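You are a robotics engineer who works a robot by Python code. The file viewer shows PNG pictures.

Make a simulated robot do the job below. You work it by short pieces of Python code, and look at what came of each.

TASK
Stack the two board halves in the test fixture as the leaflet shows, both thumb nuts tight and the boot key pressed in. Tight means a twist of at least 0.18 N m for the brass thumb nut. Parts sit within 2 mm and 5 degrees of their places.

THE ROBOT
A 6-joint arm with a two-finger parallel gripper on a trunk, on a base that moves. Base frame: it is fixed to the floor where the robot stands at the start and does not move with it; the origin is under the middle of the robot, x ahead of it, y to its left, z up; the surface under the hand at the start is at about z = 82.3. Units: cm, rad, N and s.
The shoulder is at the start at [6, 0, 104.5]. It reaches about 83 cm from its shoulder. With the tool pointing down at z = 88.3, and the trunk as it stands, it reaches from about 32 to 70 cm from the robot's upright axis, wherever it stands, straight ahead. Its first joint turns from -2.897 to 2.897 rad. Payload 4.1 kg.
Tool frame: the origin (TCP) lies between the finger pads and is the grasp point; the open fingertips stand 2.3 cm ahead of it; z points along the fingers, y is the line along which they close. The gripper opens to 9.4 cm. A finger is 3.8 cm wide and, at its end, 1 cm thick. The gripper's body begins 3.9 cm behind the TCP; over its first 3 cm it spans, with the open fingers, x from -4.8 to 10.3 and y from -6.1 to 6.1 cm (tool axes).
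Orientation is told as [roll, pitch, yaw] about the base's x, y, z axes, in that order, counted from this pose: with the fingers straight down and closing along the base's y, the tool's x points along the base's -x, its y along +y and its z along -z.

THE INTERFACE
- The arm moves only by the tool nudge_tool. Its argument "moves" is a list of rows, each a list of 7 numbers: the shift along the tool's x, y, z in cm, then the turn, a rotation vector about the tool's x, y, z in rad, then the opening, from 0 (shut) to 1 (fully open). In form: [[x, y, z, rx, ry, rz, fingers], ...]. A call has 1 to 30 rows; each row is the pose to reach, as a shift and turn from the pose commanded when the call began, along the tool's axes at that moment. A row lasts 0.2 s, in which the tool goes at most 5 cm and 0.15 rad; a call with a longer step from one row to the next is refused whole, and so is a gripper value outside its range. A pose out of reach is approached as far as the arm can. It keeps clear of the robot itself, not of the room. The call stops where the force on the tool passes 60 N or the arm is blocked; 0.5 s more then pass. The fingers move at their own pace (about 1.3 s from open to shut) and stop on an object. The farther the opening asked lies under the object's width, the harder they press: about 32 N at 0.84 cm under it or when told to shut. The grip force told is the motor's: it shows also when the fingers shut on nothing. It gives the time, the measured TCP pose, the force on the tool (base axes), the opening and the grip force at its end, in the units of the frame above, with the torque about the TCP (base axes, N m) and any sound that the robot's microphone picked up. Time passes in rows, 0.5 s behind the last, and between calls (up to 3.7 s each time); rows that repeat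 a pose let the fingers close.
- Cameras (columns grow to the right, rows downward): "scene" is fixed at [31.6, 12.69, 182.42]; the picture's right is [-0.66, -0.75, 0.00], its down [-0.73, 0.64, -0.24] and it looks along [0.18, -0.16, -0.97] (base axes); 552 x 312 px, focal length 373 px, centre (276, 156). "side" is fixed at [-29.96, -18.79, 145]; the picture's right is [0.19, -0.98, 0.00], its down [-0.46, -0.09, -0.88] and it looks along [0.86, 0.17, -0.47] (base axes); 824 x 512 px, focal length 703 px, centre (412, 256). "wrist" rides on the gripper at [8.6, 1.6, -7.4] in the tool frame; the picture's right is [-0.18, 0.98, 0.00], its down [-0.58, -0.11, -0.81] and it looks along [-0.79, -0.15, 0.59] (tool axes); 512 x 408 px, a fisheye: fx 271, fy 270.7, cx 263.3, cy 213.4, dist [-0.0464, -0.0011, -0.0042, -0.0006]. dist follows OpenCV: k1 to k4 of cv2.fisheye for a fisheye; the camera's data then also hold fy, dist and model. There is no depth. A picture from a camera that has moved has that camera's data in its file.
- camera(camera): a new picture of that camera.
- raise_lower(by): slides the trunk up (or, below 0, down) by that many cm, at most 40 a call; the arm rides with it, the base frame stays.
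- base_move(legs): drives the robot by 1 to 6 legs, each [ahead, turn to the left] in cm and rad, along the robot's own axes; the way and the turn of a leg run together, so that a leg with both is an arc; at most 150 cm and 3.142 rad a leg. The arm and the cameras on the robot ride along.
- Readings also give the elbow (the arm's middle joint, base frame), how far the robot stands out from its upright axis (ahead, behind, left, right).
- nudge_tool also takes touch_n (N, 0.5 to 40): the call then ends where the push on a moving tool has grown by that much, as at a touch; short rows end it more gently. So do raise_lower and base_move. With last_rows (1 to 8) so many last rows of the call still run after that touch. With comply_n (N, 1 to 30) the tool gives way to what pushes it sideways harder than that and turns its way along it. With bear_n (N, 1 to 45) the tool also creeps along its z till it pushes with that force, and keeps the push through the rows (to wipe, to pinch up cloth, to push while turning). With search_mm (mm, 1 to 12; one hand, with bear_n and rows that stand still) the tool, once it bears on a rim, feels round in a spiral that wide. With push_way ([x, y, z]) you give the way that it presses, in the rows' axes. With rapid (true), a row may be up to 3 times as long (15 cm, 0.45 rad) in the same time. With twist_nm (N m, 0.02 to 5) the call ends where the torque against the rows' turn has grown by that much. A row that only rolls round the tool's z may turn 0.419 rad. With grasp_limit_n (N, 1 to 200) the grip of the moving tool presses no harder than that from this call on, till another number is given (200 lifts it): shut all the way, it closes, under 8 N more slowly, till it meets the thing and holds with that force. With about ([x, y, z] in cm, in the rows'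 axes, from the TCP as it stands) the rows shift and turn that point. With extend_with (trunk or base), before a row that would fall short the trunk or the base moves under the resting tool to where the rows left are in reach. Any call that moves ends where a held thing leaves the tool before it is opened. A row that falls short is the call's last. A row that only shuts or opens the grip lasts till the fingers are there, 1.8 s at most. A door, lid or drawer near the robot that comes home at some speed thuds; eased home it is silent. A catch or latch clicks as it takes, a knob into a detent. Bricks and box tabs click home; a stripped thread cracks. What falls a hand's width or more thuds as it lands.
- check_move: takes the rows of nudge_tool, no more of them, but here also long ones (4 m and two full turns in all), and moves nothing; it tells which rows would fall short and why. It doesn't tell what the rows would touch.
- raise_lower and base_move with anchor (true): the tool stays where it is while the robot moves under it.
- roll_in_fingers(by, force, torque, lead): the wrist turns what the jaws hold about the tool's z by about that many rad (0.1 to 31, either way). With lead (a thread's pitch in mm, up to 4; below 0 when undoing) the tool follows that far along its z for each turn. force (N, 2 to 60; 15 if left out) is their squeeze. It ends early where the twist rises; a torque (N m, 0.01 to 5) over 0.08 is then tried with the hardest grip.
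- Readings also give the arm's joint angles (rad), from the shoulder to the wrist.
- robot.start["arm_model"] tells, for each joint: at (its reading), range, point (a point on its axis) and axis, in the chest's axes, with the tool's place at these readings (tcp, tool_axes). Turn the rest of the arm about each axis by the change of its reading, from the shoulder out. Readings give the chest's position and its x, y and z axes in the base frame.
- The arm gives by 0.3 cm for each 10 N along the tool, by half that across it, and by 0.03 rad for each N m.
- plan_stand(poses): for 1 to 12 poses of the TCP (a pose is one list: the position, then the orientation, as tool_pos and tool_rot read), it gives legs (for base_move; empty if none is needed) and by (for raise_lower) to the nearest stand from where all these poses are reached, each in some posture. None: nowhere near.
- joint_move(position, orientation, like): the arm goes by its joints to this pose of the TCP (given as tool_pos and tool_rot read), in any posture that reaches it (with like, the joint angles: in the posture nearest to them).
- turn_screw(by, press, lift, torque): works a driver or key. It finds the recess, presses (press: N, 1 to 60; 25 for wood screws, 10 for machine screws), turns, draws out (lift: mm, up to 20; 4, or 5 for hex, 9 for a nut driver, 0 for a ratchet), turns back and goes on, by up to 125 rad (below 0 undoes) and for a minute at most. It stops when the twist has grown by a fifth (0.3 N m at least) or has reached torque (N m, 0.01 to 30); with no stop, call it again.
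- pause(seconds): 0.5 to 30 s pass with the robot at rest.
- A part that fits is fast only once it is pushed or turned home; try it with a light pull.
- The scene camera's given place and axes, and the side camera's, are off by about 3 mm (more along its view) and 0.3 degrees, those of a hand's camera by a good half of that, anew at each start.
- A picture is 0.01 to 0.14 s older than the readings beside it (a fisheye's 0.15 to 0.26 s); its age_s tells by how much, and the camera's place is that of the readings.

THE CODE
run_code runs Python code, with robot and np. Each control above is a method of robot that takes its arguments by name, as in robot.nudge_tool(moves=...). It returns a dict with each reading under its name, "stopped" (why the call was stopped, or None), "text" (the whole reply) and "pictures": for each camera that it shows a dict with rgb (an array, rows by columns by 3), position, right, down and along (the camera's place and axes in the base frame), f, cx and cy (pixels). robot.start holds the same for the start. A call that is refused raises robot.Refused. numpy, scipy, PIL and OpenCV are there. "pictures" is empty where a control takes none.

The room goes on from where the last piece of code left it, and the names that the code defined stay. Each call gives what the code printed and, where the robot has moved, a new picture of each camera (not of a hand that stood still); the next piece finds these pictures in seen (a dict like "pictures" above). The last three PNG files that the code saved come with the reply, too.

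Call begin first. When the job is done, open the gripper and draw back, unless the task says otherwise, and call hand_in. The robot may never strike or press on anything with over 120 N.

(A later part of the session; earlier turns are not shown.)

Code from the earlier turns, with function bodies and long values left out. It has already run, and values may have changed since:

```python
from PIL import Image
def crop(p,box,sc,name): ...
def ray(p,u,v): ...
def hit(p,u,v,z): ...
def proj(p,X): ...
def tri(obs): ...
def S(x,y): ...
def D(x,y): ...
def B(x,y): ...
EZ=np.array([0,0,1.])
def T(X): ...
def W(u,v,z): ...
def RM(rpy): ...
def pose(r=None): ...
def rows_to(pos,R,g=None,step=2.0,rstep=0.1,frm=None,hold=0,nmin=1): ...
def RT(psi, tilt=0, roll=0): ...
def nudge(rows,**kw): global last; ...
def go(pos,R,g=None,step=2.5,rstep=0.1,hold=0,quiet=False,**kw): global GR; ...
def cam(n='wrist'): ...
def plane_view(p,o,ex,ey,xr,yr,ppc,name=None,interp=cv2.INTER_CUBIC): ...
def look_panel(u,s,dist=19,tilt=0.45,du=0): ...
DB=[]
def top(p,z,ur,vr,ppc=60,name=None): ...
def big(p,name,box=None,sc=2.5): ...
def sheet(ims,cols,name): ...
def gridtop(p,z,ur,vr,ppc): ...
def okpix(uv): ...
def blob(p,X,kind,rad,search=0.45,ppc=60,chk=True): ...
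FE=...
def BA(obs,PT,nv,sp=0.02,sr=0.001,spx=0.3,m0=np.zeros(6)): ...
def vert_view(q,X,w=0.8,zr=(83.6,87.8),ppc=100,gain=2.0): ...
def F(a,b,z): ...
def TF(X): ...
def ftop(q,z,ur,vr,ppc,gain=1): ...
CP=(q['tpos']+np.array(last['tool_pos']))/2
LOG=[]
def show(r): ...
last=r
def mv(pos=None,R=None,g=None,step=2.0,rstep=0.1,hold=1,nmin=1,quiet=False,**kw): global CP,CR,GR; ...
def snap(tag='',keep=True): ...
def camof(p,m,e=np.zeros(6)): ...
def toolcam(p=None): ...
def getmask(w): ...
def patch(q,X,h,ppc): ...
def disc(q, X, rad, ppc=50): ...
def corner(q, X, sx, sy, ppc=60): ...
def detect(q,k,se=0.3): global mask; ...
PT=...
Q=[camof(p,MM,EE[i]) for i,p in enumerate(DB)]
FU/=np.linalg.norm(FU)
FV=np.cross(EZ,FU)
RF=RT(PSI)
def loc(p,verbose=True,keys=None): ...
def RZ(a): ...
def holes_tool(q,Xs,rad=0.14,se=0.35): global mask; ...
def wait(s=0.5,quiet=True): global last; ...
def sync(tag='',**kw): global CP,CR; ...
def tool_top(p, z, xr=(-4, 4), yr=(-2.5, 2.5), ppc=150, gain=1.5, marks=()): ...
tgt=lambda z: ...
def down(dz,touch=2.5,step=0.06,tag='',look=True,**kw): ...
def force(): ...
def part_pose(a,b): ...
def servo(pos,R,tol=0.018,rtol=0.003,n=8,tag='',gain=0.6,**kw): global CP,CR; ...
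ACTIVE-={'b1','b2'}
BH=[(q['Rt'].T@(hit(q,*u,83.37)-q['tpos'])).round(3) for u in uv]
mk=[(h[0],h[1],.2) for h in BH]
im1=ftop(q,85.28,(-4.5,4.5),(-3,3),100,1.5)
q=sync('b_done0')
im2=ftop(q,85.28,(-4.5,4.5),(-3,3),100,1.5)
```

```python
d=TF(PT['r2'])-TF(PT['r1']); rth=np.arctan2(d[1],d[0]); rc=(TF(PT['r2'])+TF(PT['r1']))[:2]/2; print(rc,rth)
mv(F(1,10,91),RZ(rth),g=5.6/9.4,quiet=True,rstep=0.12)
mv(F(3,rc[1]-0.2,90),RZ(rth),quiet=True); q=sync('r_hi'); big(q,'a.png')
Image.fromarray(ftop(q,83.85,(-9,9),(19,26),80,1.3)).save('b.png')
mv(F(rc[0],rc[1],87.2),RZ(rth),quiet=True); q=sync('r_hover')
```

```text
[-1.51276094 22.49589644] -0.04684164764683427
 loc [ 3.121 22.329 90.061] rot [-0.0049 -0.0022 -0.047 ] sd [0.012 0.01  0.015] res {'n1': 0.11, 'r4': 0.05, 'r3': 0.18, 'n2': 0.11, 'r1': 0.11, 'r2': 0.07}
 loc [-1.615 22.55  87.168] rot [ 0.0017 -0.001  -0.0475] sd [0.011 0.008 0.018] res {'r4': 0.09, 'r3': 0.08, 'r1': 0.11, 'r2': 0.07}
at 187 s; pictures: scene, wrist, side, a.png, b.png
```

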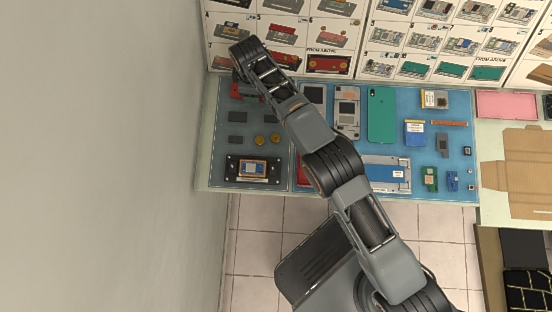

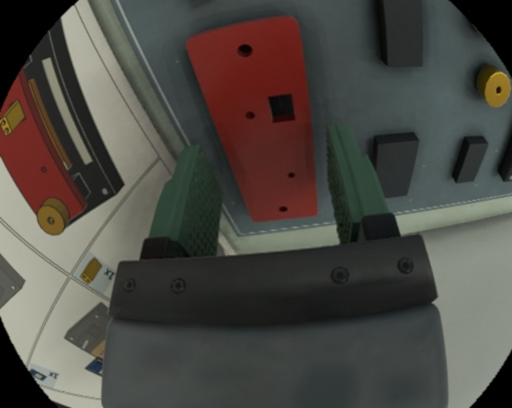

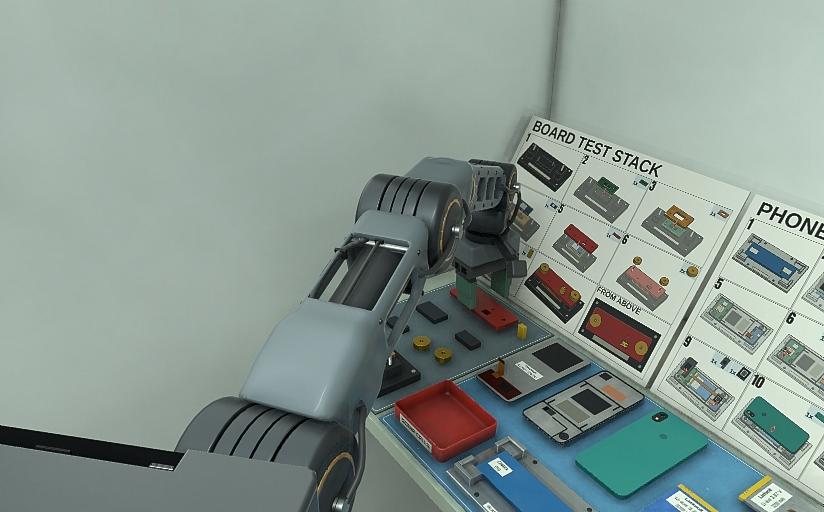

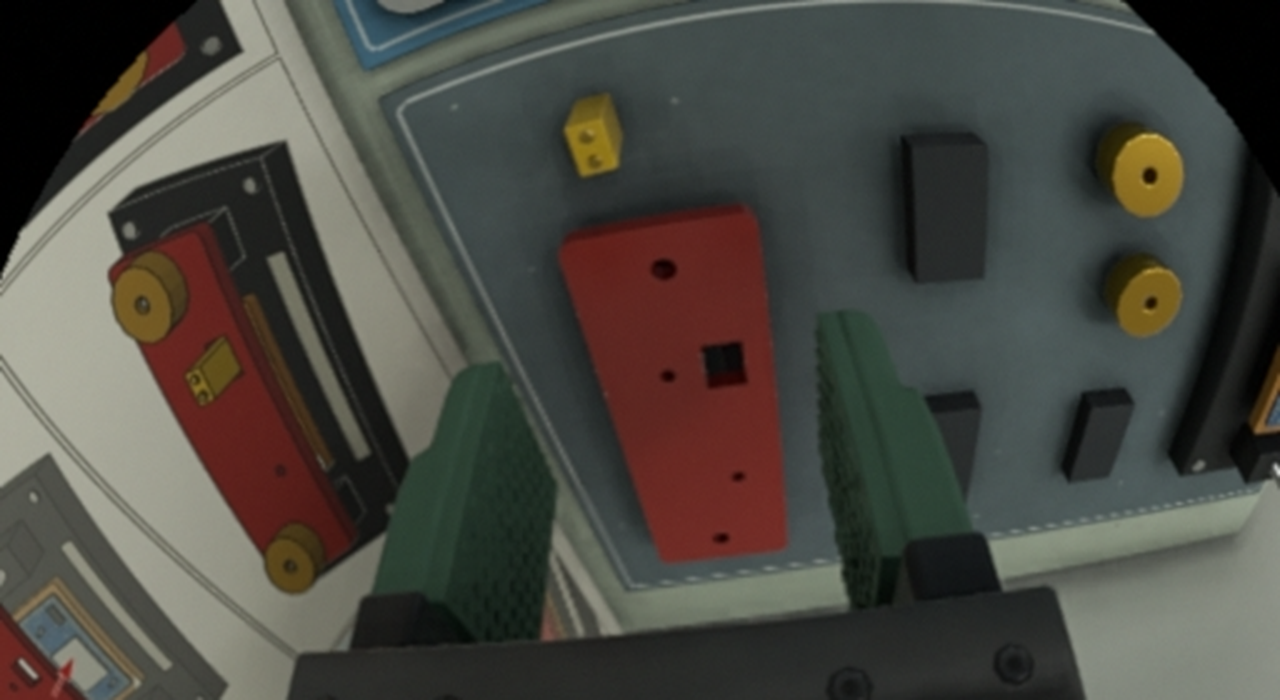

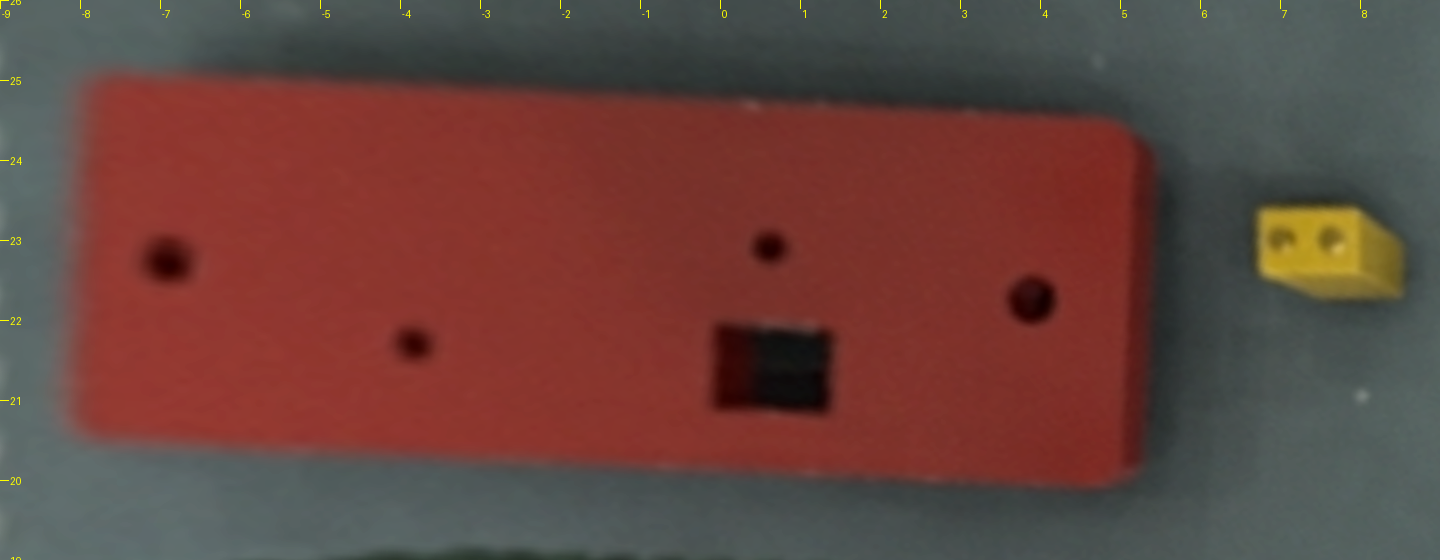

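```python
mv(F(rc[0],rc[1],85.4),RZ(rth),step=0.3,touch_n=4); q=sync('r_low')
print([(q['Rt'].T@(PT[k]-q['tpos'])).round(3) for k in('r1','r2','r3','r4')])
mv(g=0,hold=3,grasp_limit_n=25)
wait(0.5); pr=snap('r_grip'); qr=loc(pr); print(force())
def inhand(p,Xs,rads,z):
    tc=toolcam(p); out=[]
    for (x,y),rad in zip(Xs,rads):
        ppc=80;h=0.35+rad*2.2
        g=-plane_view(tc,np.array([x,y,z]),np.array([1.,0,0]),np.array([0,-1.,0]),(-h,h),(-h,h),ppc).astype(float).max(2)
        yy,xx=np.mgrid[:g.shape[0],:g.shape[1]]; cx=cy=h*ppc
        for _ in range(6):
            rr=np.hypot(xx-cx,yy-cy); bg=np.median(g[(rr>rad*ppc*1.5)&(rr<rad*ppc*2.1)]); pk=np.percentile(g[rr<rad*ppc*0.9],50)
            w=np.clip((g-bg)/(pk-bg)-0.3,0,0.4)*(rr<rad*ppc*1.6); cx=(w*xx).sum()/w.sum(); cy=(w*yy).sum()/w.sum()
        out.append([x-h+cx/ppc,y-h+cy/ppc])
    return np.round(out,3)
RZt=np.mean([(q['Rt'].T@(PT[k]-q['tpos']))[2] for k in('r2','r3','r4')]); print(RZt)
RHn=[(-5.4,0),(5.4,0),(-2.3,0.9),(2.1,-0.5)]; RR=[.28,.28,.19,.19]
print(inhand(pr,RHn,RR,RZt))
ACTIVE-={'r1','r2','r3','r4'}
mv(CP+[0,0,1.0],step=0.15,quiet=True); print(force(),last['grip_width'])
p=snap('r_lift'); print(inhand(p,RHn,RR,RZt)); big(p,'a.png')
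Image.fromarray(tool_top(p,RZt,xr=(-7.5,7.5),yr=(-3,3),ppc=90,marks=[(a,b,.35) for a,b in RHn])).save('b.png')
```

```text
t 188.5 F-frame [-1.5  22.46 85.39] rot [-0.001, 0.001, 0.744] F [-0.9, 0.3, 0.3] M [0.02, 0.01, 0.0] w 5.61 gf 0.1 []
 loc [-1.528 22.553 85.293] rot [ 0.0015 -0.0014 -0.0473] sd [0.011 0.007 0.016] res {'r4': 0.15, 'r3': 0.13, 'r1': 0.09, 'r2': 0.08}
[array([-5.405,  0.061,  1.464]), array([5.436, 0.056, 1.45 ]), array([-2.282,  0.955,  1.441]), array([ 2.128, -0.451,  1.447])]
t 190.6 F-frame [-1.51 22.47 85.4 ] rot [-0.001, 0.001, 0.744] F [1.2, 0.1, -0.4] M [-0.01, 0.02, -0.01] w 4.57 gf 25.1 ['mean force: [-0.02, -0.01, 0.13]']
 loc [-1.534 22.531 85.301] rot [ 0.0014 -0.0016 -0.0465] sd [0.011 0.008 0.017] res {'r4': 0.19, 'r3': 0.15, 'r1': 0.2, 'r2': 0.13}
[0.23 0.23 0.09]
1.4459709753385461
[[-5.374  0.026]
 [ 5.442  0.038]
 [-2.264  0.928]
 [ 2.13  -0.467]]
[-0.22  0.02 -0.75] 4.57
[[-5.375  0.023]
 [ 5.438  0.035]
 [-2.262  0.927]
 [ 2.13  -0.469]]
at 194 s; pictures: scene, wrist, side, a.png, b.png
```

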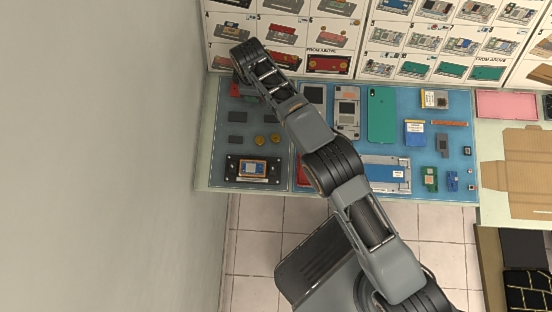

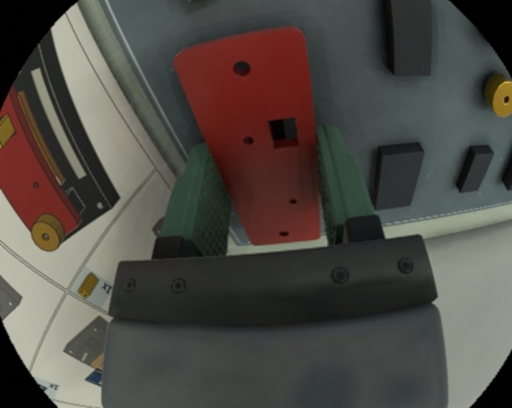

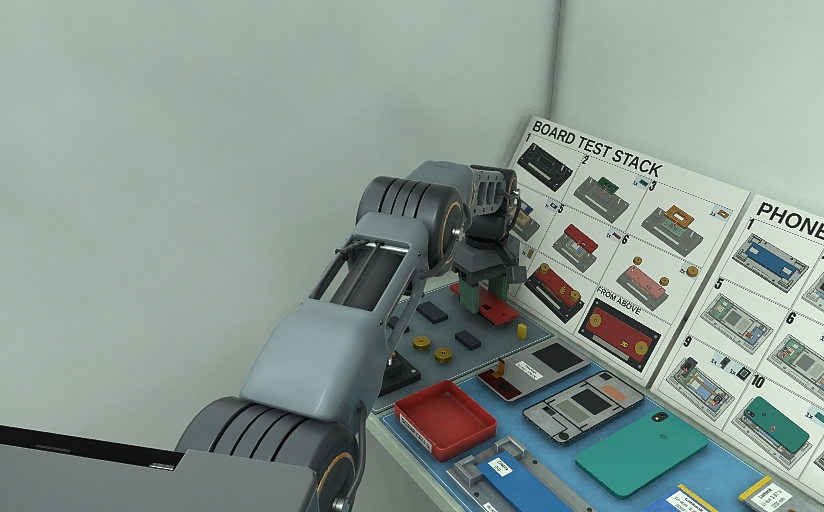

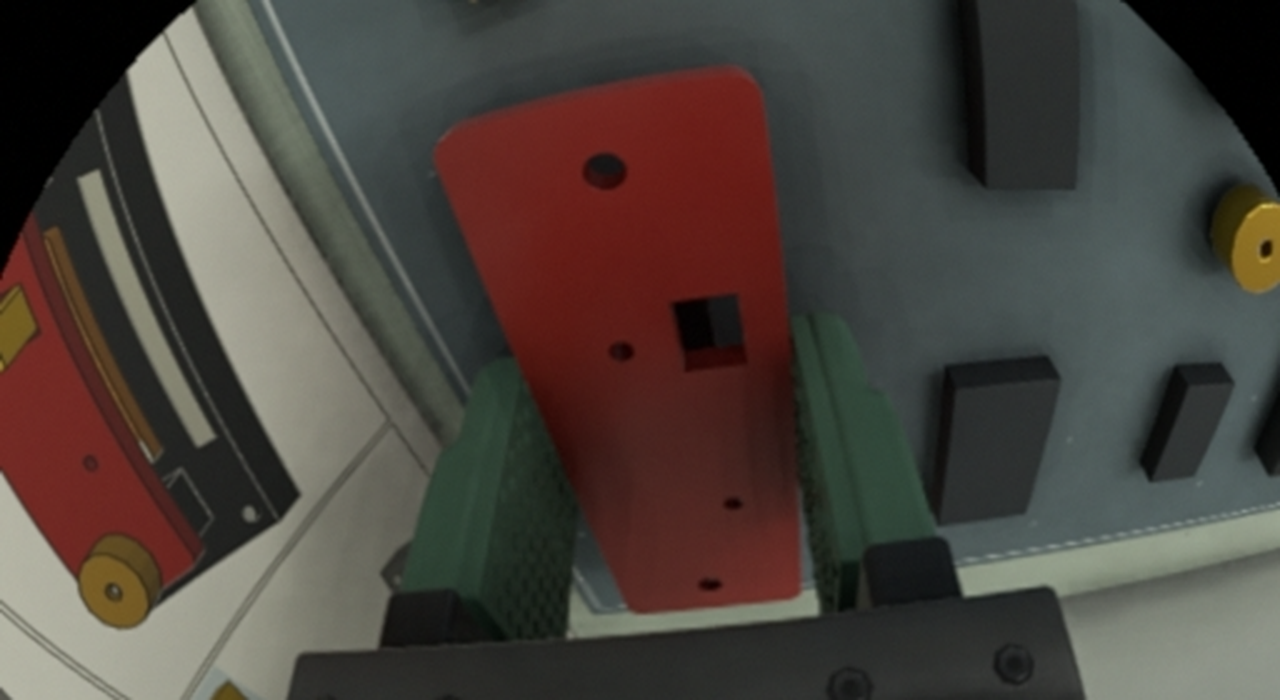

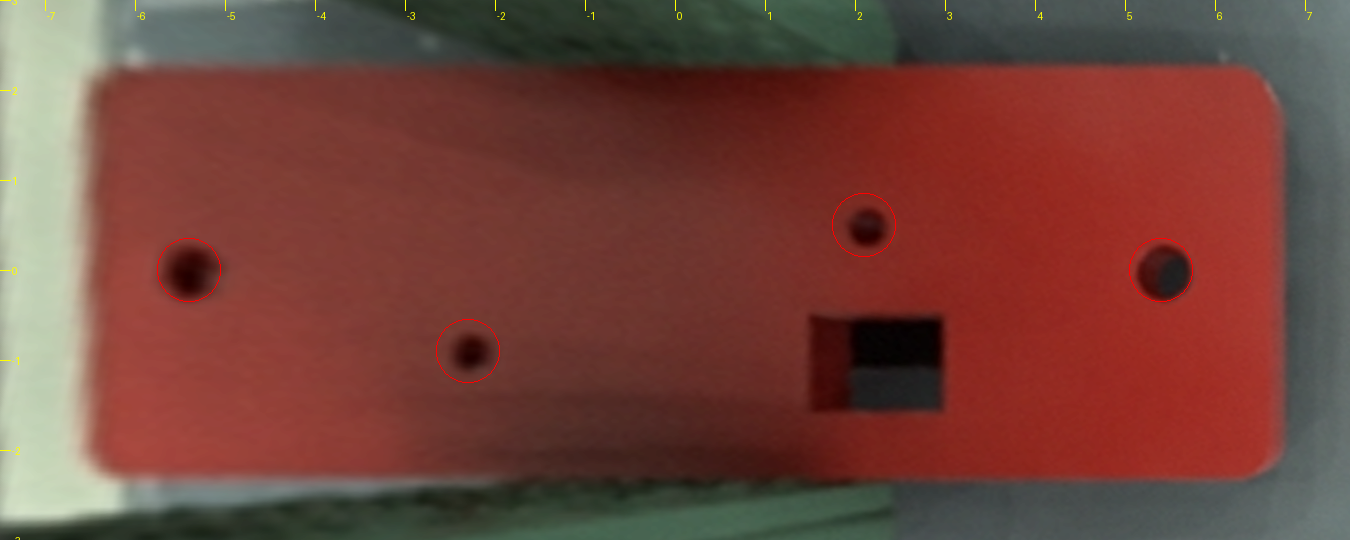

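```python
mv(F(rc[0],rc[1]-1,91.8),RZ(rth),quiet=True)
mv(F(0,0,91.8),RF,quiet=True)
KL=['s1','s2','n1','n2']
mv(F(-0.033,0.04,90.0),RF,quiet=True); q=sync('r_over',keys=KL); big(q,'a.png')
q=servo(F(-0.033,0.04,89.55),RF,tag='r_al',rtol=0.004,tol=0.025,keys=KL); loc(DB[-1],keys=KL); print(inhand(q,RHn,RR,RZt)); big(q,'b.png')
```

```text
loc [ 0.007 -0.128 90.104] rot [-0.0019  0.0002  0.0017] sd [0.018 0.01  0.028] res {'s2': 0.05, 'n1': 0.03, 'n2': 0.04}
 err [ 0.006  0.04  -0.032] [0.0017 0.0003 0.0015] [0.12, 0.06, -0.84]
 err [ 0.005  0.037 -0.033] [0.0018 0.0004 0.0014] [0.02, -0.03, -0.57]
 err [ 0.007  0.035 -0.033] [0.0017 0.0004 0.0015] [0.12, -0.03, -0.64]
 err [ 0.008  0.034 -0.028] [0.0017 0.0004 0.0015] [-0.48, -0.01, -1.06]
 err [ 0.008  0.037 -0.031] [0.0017 0.0004 0.0016] [-0.14, 0.21, -0.99]
 err [ 0.008  0.032 -0.026] [0.0017 0.0004 0.0015] [-0.47, -0.23, -0.77]
 err [ 0.006  0.037 -0.033] [0.0017 0.0004 0.0015] [-0.15, -0.22, -0.82]
 err [ 0.001 -0.065 -0.069] [0.0009 0.0007 0.0019] [0.16, 0.42, -0.9]
 loc [-0.032 -0.025 89.481] rot [-0.0011  0.0001  0.0019] sd [0.016 0.009 0.025] res {'s2': 0.03, 'n1': 0.06, 'n2': 0.06}
[[-5.377  0.023]
 [ 5.432  0.033]
 [-2.258  0.928]
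 [ 2.133 -0.469]]
at 208 s; pictures: scene, wrist, side, a.png, b.png
```

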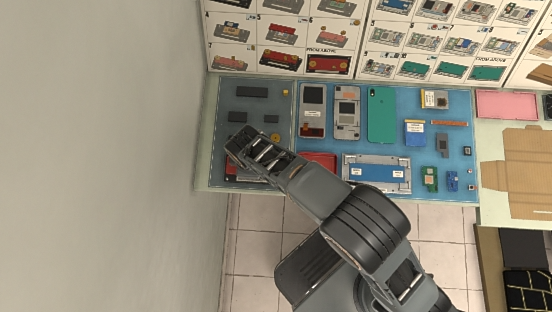

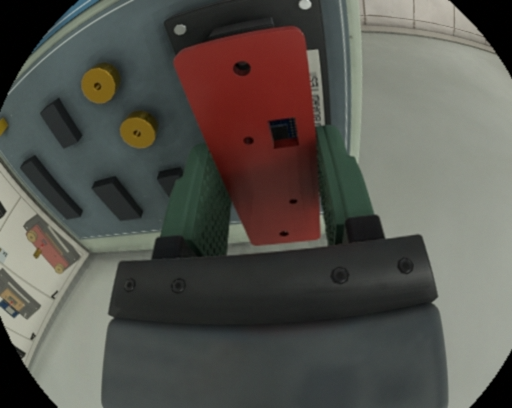

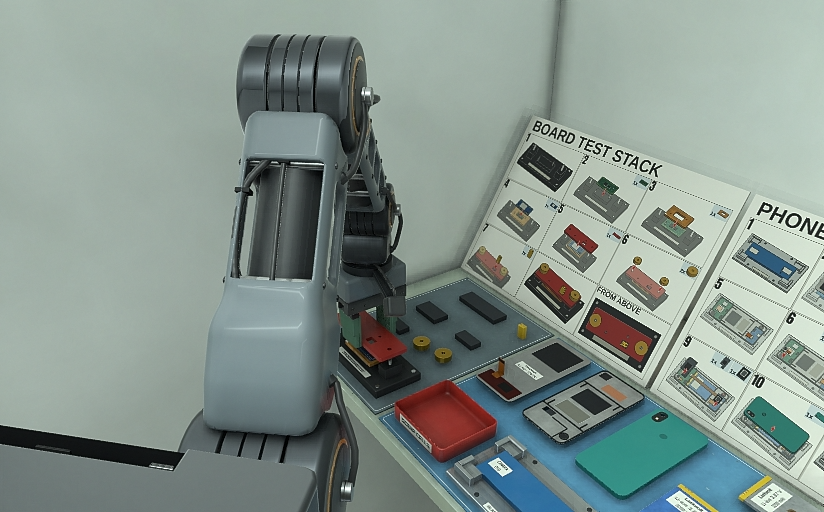

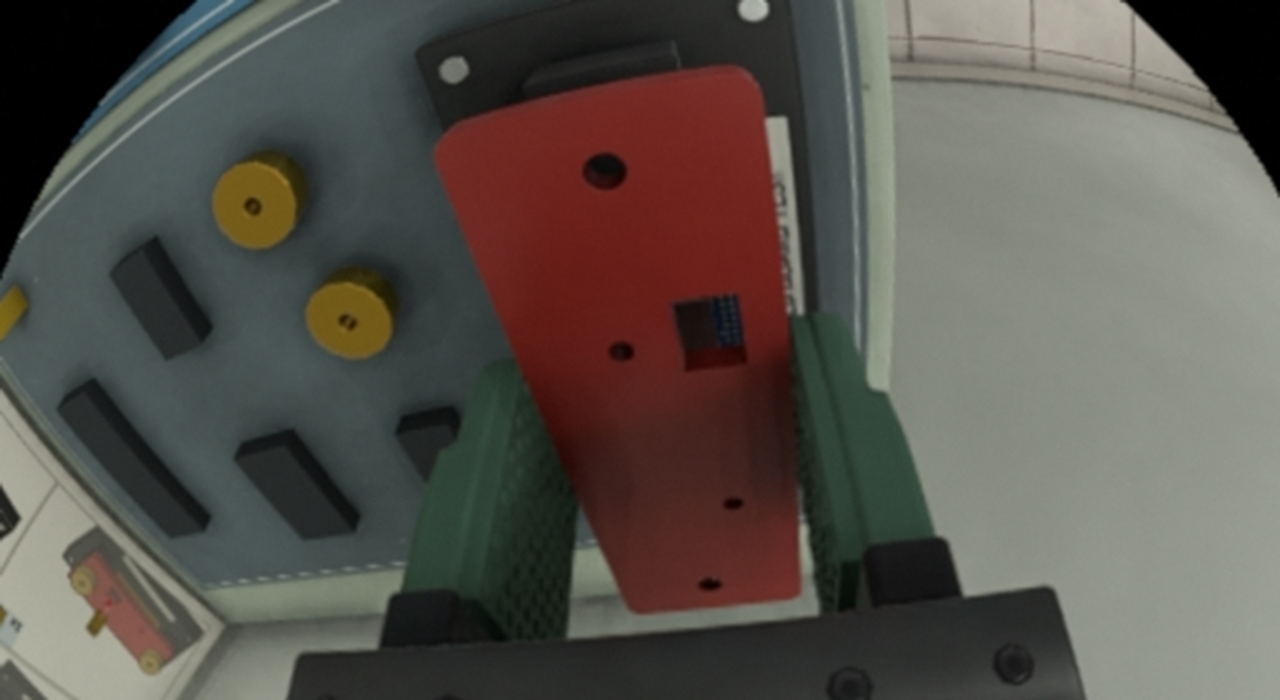

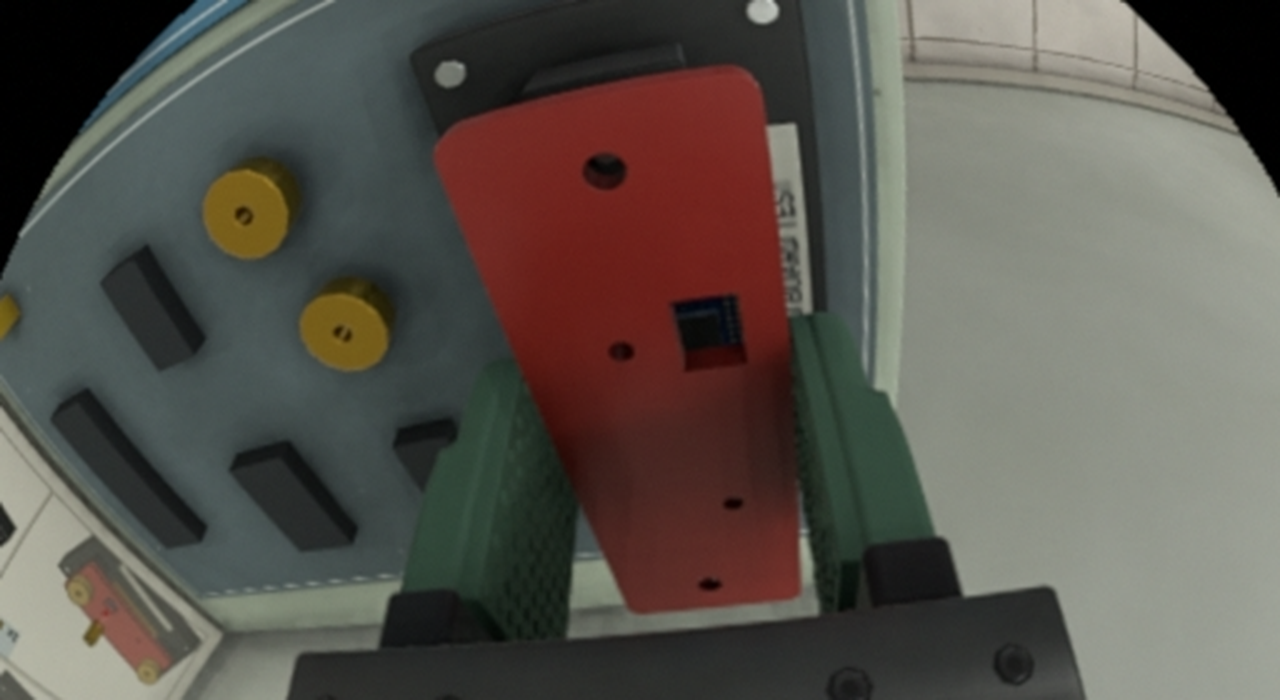

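```python
def down(dz,touch=2.5,step=0.06,tag='',keys=None,**kw):
    r=mv(CP-[0,0,dz],step=step,hold=0,touch_n=touch,quiet=True,**kw)
    w=wait(0.6); print('stop:',(r['stopped'] or '')[:30],'F',np.round(np.array(w['mean force'])@np.stack([FU,FV,EZ],1),2),'M',w['ft_torque'],'w',w['grip_width'],[l for l in (r['text']+'\n'+w['text']).split('\n') if 'sound' in l or 'hear' in l])
    return loc(snap(tag),keys=keys)
mv(CP+0.07*FV-[0,0,0.08],quiet=True); wait(); loc(snap('',False),keys=KL)
q=down(0.8,touch=3,keys=KL); big(q,'a.png',(160,10,360,260),4)
if LOG[-1][2]['stopped'] is None: q=down(1.4,touch=3,keys=KL); big(q,'b.png',(160,10,360,260),4)
```

```text
loc [-0.046  0.069 89.439] rot [-0.0009  0.      0.0018] sd [0.017 0.009 0.026] res {'s2': 0.07, 'n1': 0.07, 'n2': 0.08}
stop:  F [ 0.19  0.24 -0.57] M [0.0, 0.01, 0.0] w 4.57 []
 loc [-0.078  0.04  88.652] rot [-0.001  -0.0003  0.0017] sd [0.016 0.009 0.024] res {'s2': 0.08, 'n1': 0.04, 'n2': 0.04}
stop: stopped in row 22: the force o F [ 0.45 -0.07  0.38] M [-0.04, 0.03, -0.01] w 4.57 []
 loc [-0.069  0.051 87.54 ] rot [-0.0003 -0.0001  0.0023] sd [0.016 0.008 0.023] res {'s2': 0.08, 'n1': 0.08, 'n2': 0.07}
at 218 s; pictures: scene, wrist, side, a.png, b.png
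```

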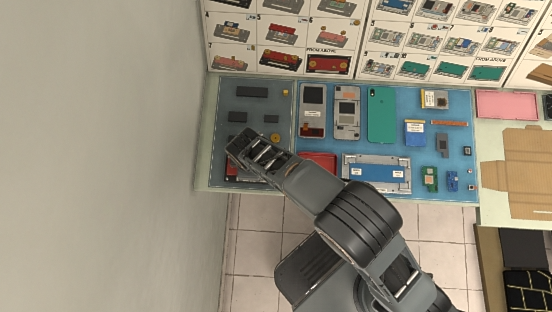

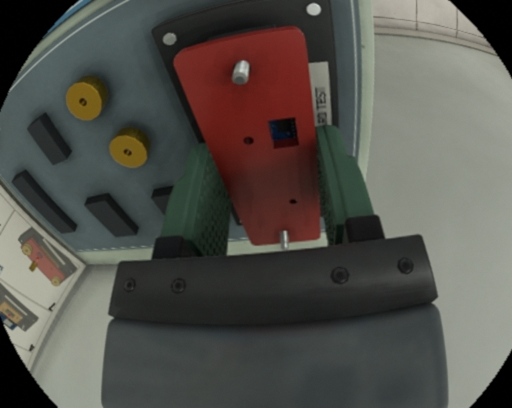

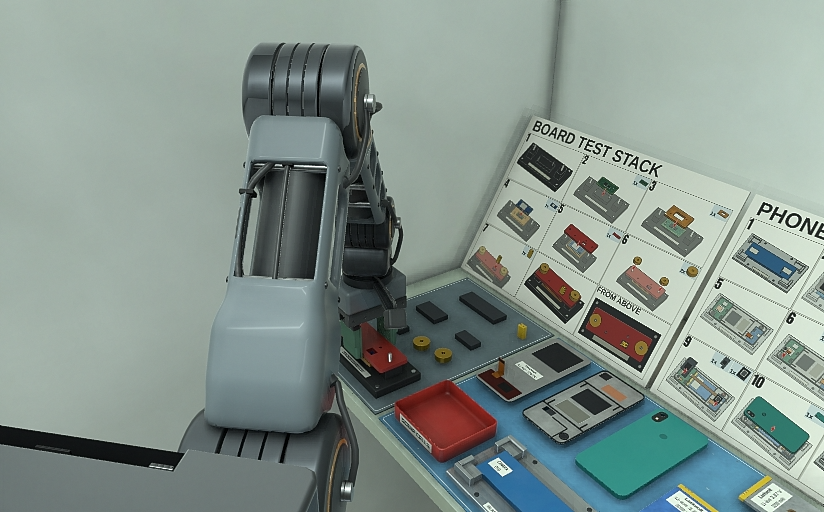

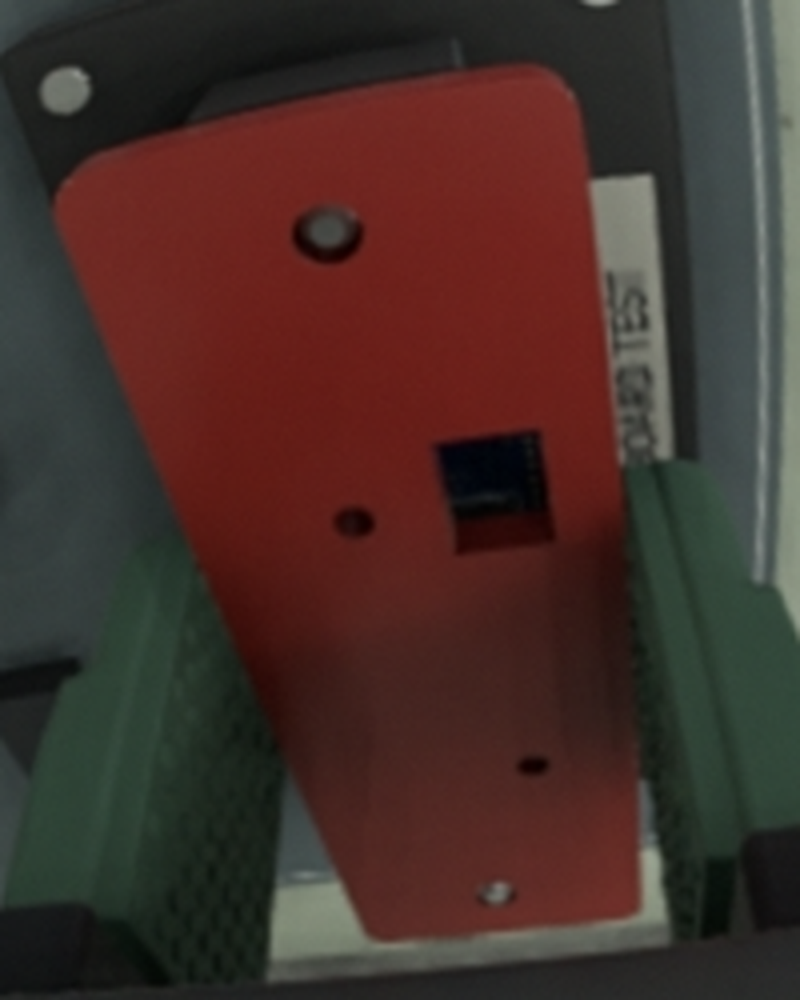

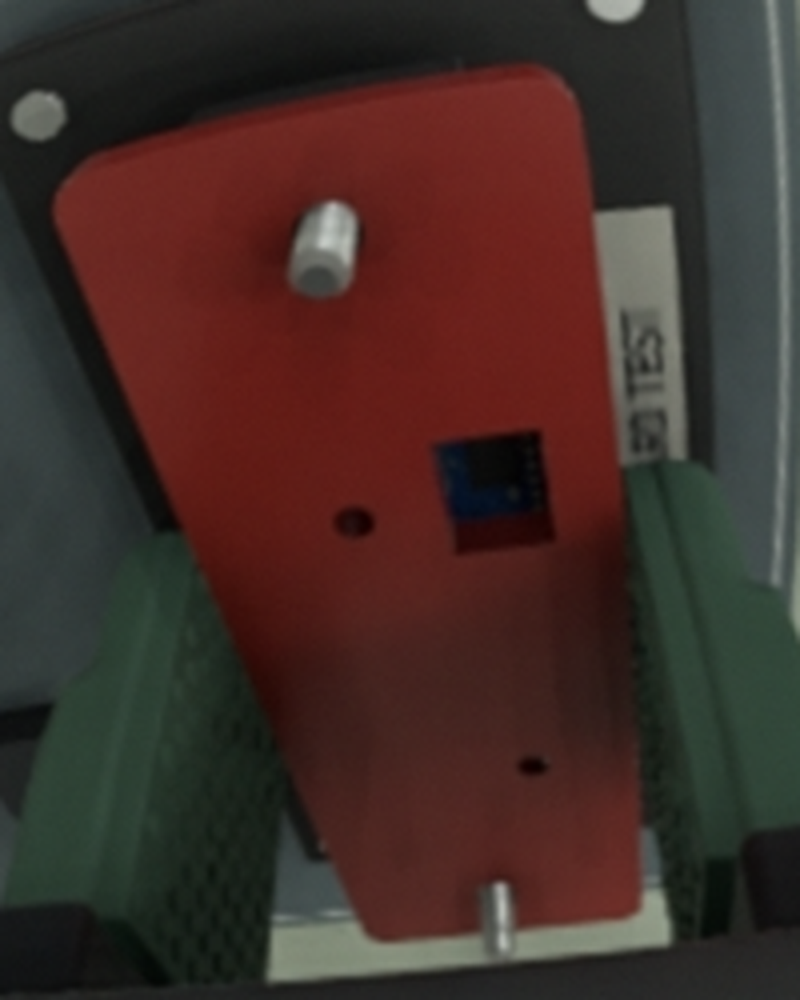

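```python
mv(CP-[0,0,0.15],quiet=True); print(force(),last['ft_torque']); loc(snap('',False),keys=KL)
mv(CP+[0,0,0.15],quiet=True)
mv(g=5.8/9.4,hold=2)
q=sync('r_rel',keys=KL)
mv(F(0,0,90),RF,step=0.5,quiet=True); q=sync('r_done',keys=KL); big(q,'a.png'); q1=q
mv(F(0,0,91.5),RF,g=1,quiet=True)
mv(F(0,-1,91.5),RT(0),quiet=True,rstep=0.12); q=sync('r_done0',keys=['s1','s4','l1','l2','l3','l4','n1','n2']); q2=q
sheet([ftop(q1,86.08,(-7.5,7.5),(-3,3),90,1.3),ftop(q2,86.08,(-7.5,7.5),(-3,3),90,1.3)],1,'b.png')
for k,(a,b,r_) in dict(r3=(-2.3,-0.9,.19),r4=(2.1,0.5,.19)).items():
    ob=[]
    for q in(q1,q2):
        mask=getmask(q['w']); ob.append((q,*blob(q,F(a,b,86.08),'dark',r_,0.3,chk=False)[0]))
    X,e=tri(ob); print(k,TF(X).round(3),e)
```

```text
[-0.01 -0.26  2.87] [-0.21, 0.19, 0.01]
 loc [-0.061  0.052 87.55 ] rot [ 0.     -0.0005  0.0025] sd [0.016 0.008 0.023] res {'s2': 0.08, 'n1': 0.07, 'n2': 0.1}
t 220.6 F-frame [-0.05  0.1  87.56] rot [0.001, -0.004, 0.794] F [0.3, 0.0, -0.4] M [0.0, -0.01, -0.03] w 5.79 gf 0.2 ['mean force: [-0.06, -0.04, 0.22]']
 loc [-0.05   0.038 87.575] rot [-0.0004  0.0035  0.0018] sd [0.016 0.008 0.022] res {'s2': 0.03, 'n1': 0.05, 'n2': 0.03}
 loc [ 0.02   0.026 89.972] rot [0.0003 0.0037 0.0019] sd [0.017 0.01  0.027] res {'s2': 0.07, 'n1': 0.03, 'n2': 0.08}
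 loc [-0.055 -1.019 91.489] rot [ 0.0051 -0.006  -1.5753] sd [0.01  0.011 0.015] res {'s1': 0.08, 's4': 0.21, 'l1': 0.13, 'l2': 0.13, 'l3': 0.16, 'l4': 0.08}
r3 [-2.386 -0.877 86.054] [array([-0.,  0.]), array([-0., -0.])]
r4 [ 2.036  0.528 86.06 ] [array([-0.,  0.]), array([-0., -0.])]
at 228 s; pictures: scene, wrist, side, a.png, b.png
```

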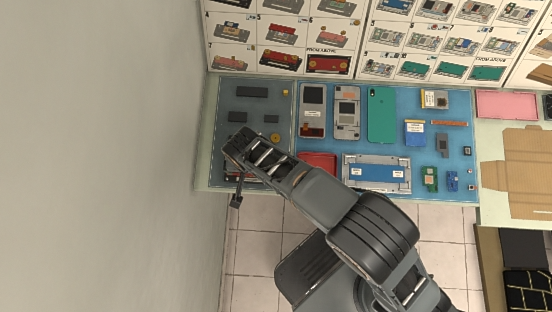

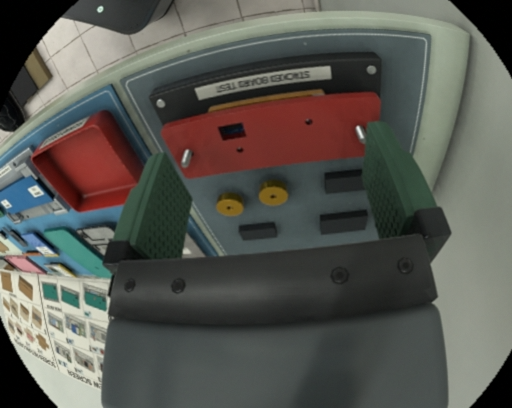

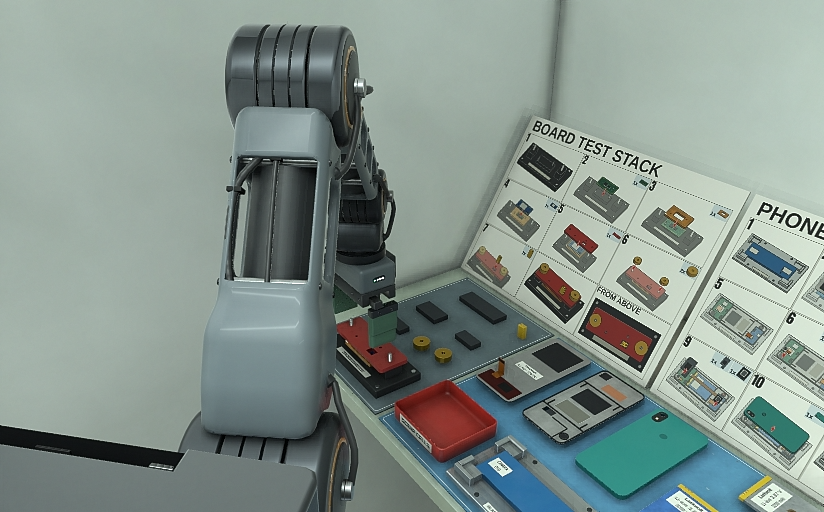

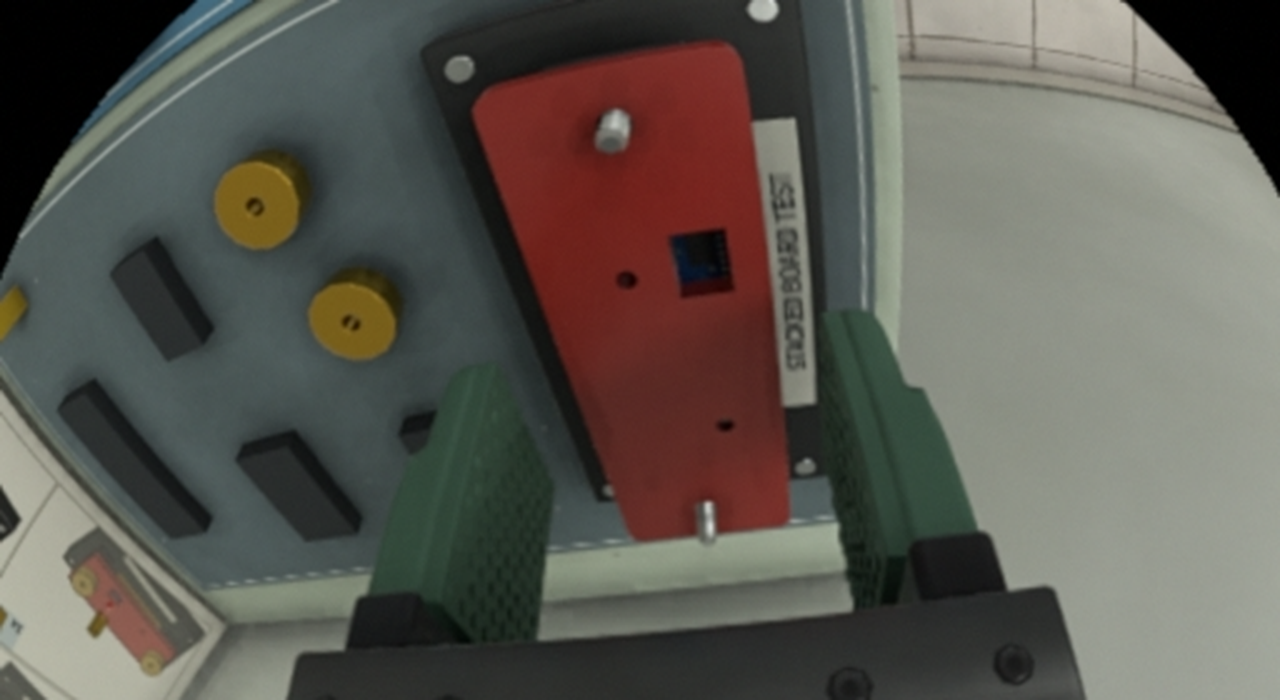

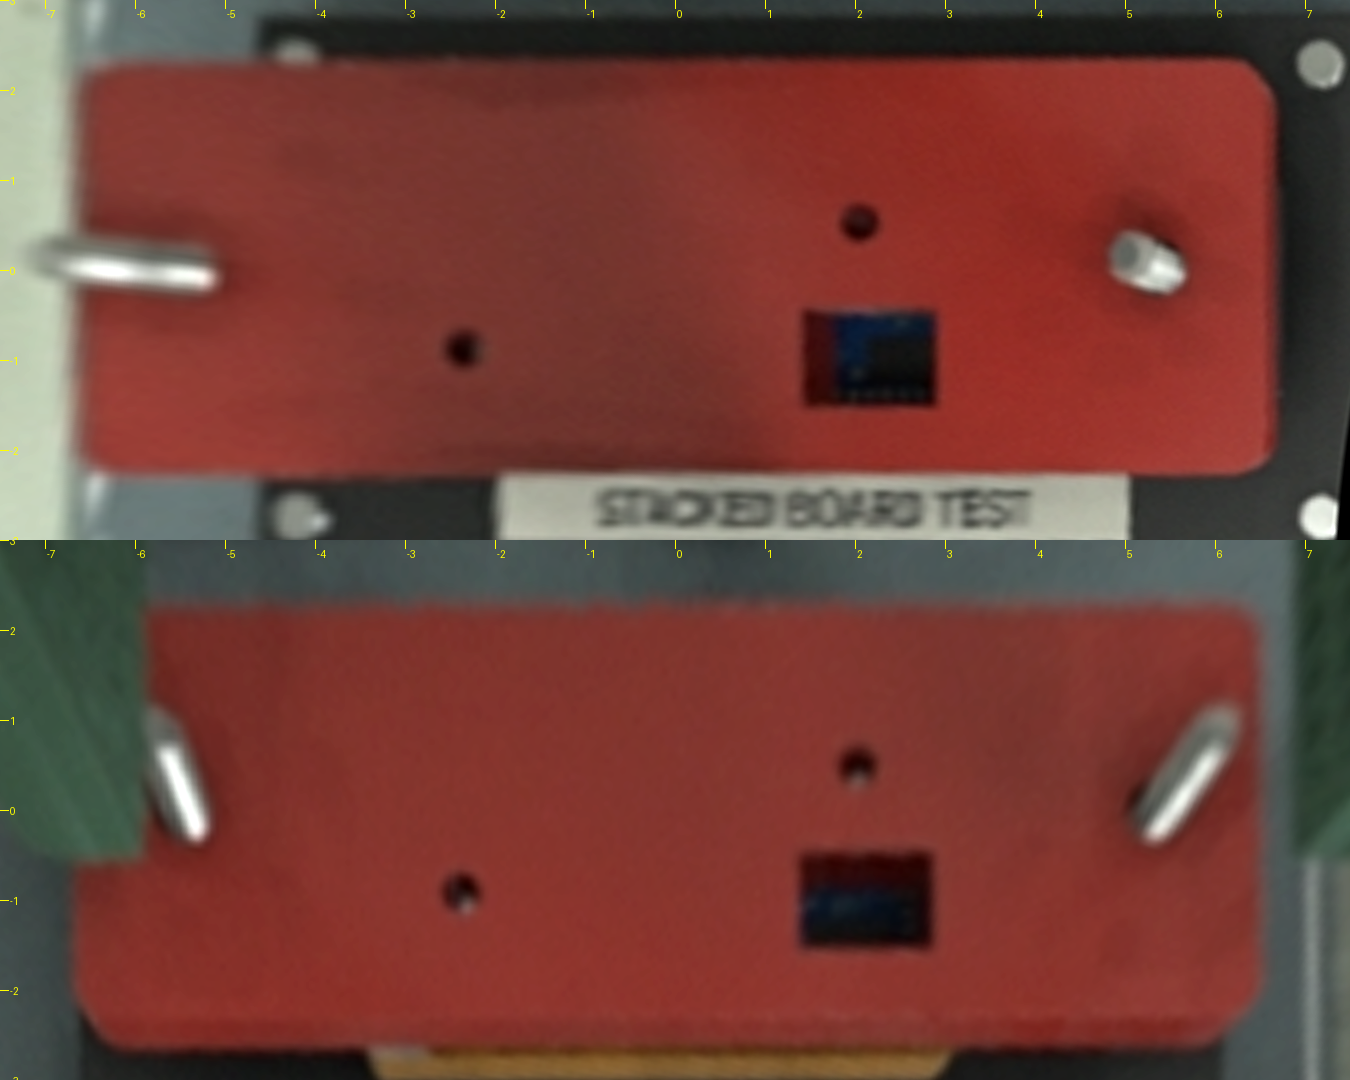

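```python
byt={}
for p in DB: byt[p['tag']]=p
ALLK=list(FE)
def relo(tag,keys): return loc(byt[tag],verbose=False,keys=keys)
qa=relo('b_low',['n1','n2','s2','b1','b2','r2']); qb_=relo('r_hi',['n1','n2','r1','r2','r3','r4']); qc=relo('g_hover',['n1','r4','o2','r3','l3','l4','g1','g2','b1'])
ims=[vert_view(q,PT[k],w=1.8,zr=(81,85),ppc=100,gain=1.3) for q,k in((qa,'n2'),(qa,'n1'),(Q[20],'n1'),(Q[20],'n2'),(Q[7],'n1'),(Q[10],'n2'),(qb_,'n2'),(qc,'n1'))]
sheet(ims,4,'a.png')
ims=[ftop(q,83.68,(-0.8,7.6),(6.3,11.3),90,1.2) for q in(qa,qc,Q[11],Q[10])]
sheet(ims,2,'b.png')
ims=[ftop(q,84.4,(5.5,9.5),(21,25),110,1.2) for q in(qa,qb_,Q[12],Q[15],Q[11],Q[16])]
sheet(ims,3,'c.png')
```

```text
at 228 s; pictures: a.png, b.png, c.png
```

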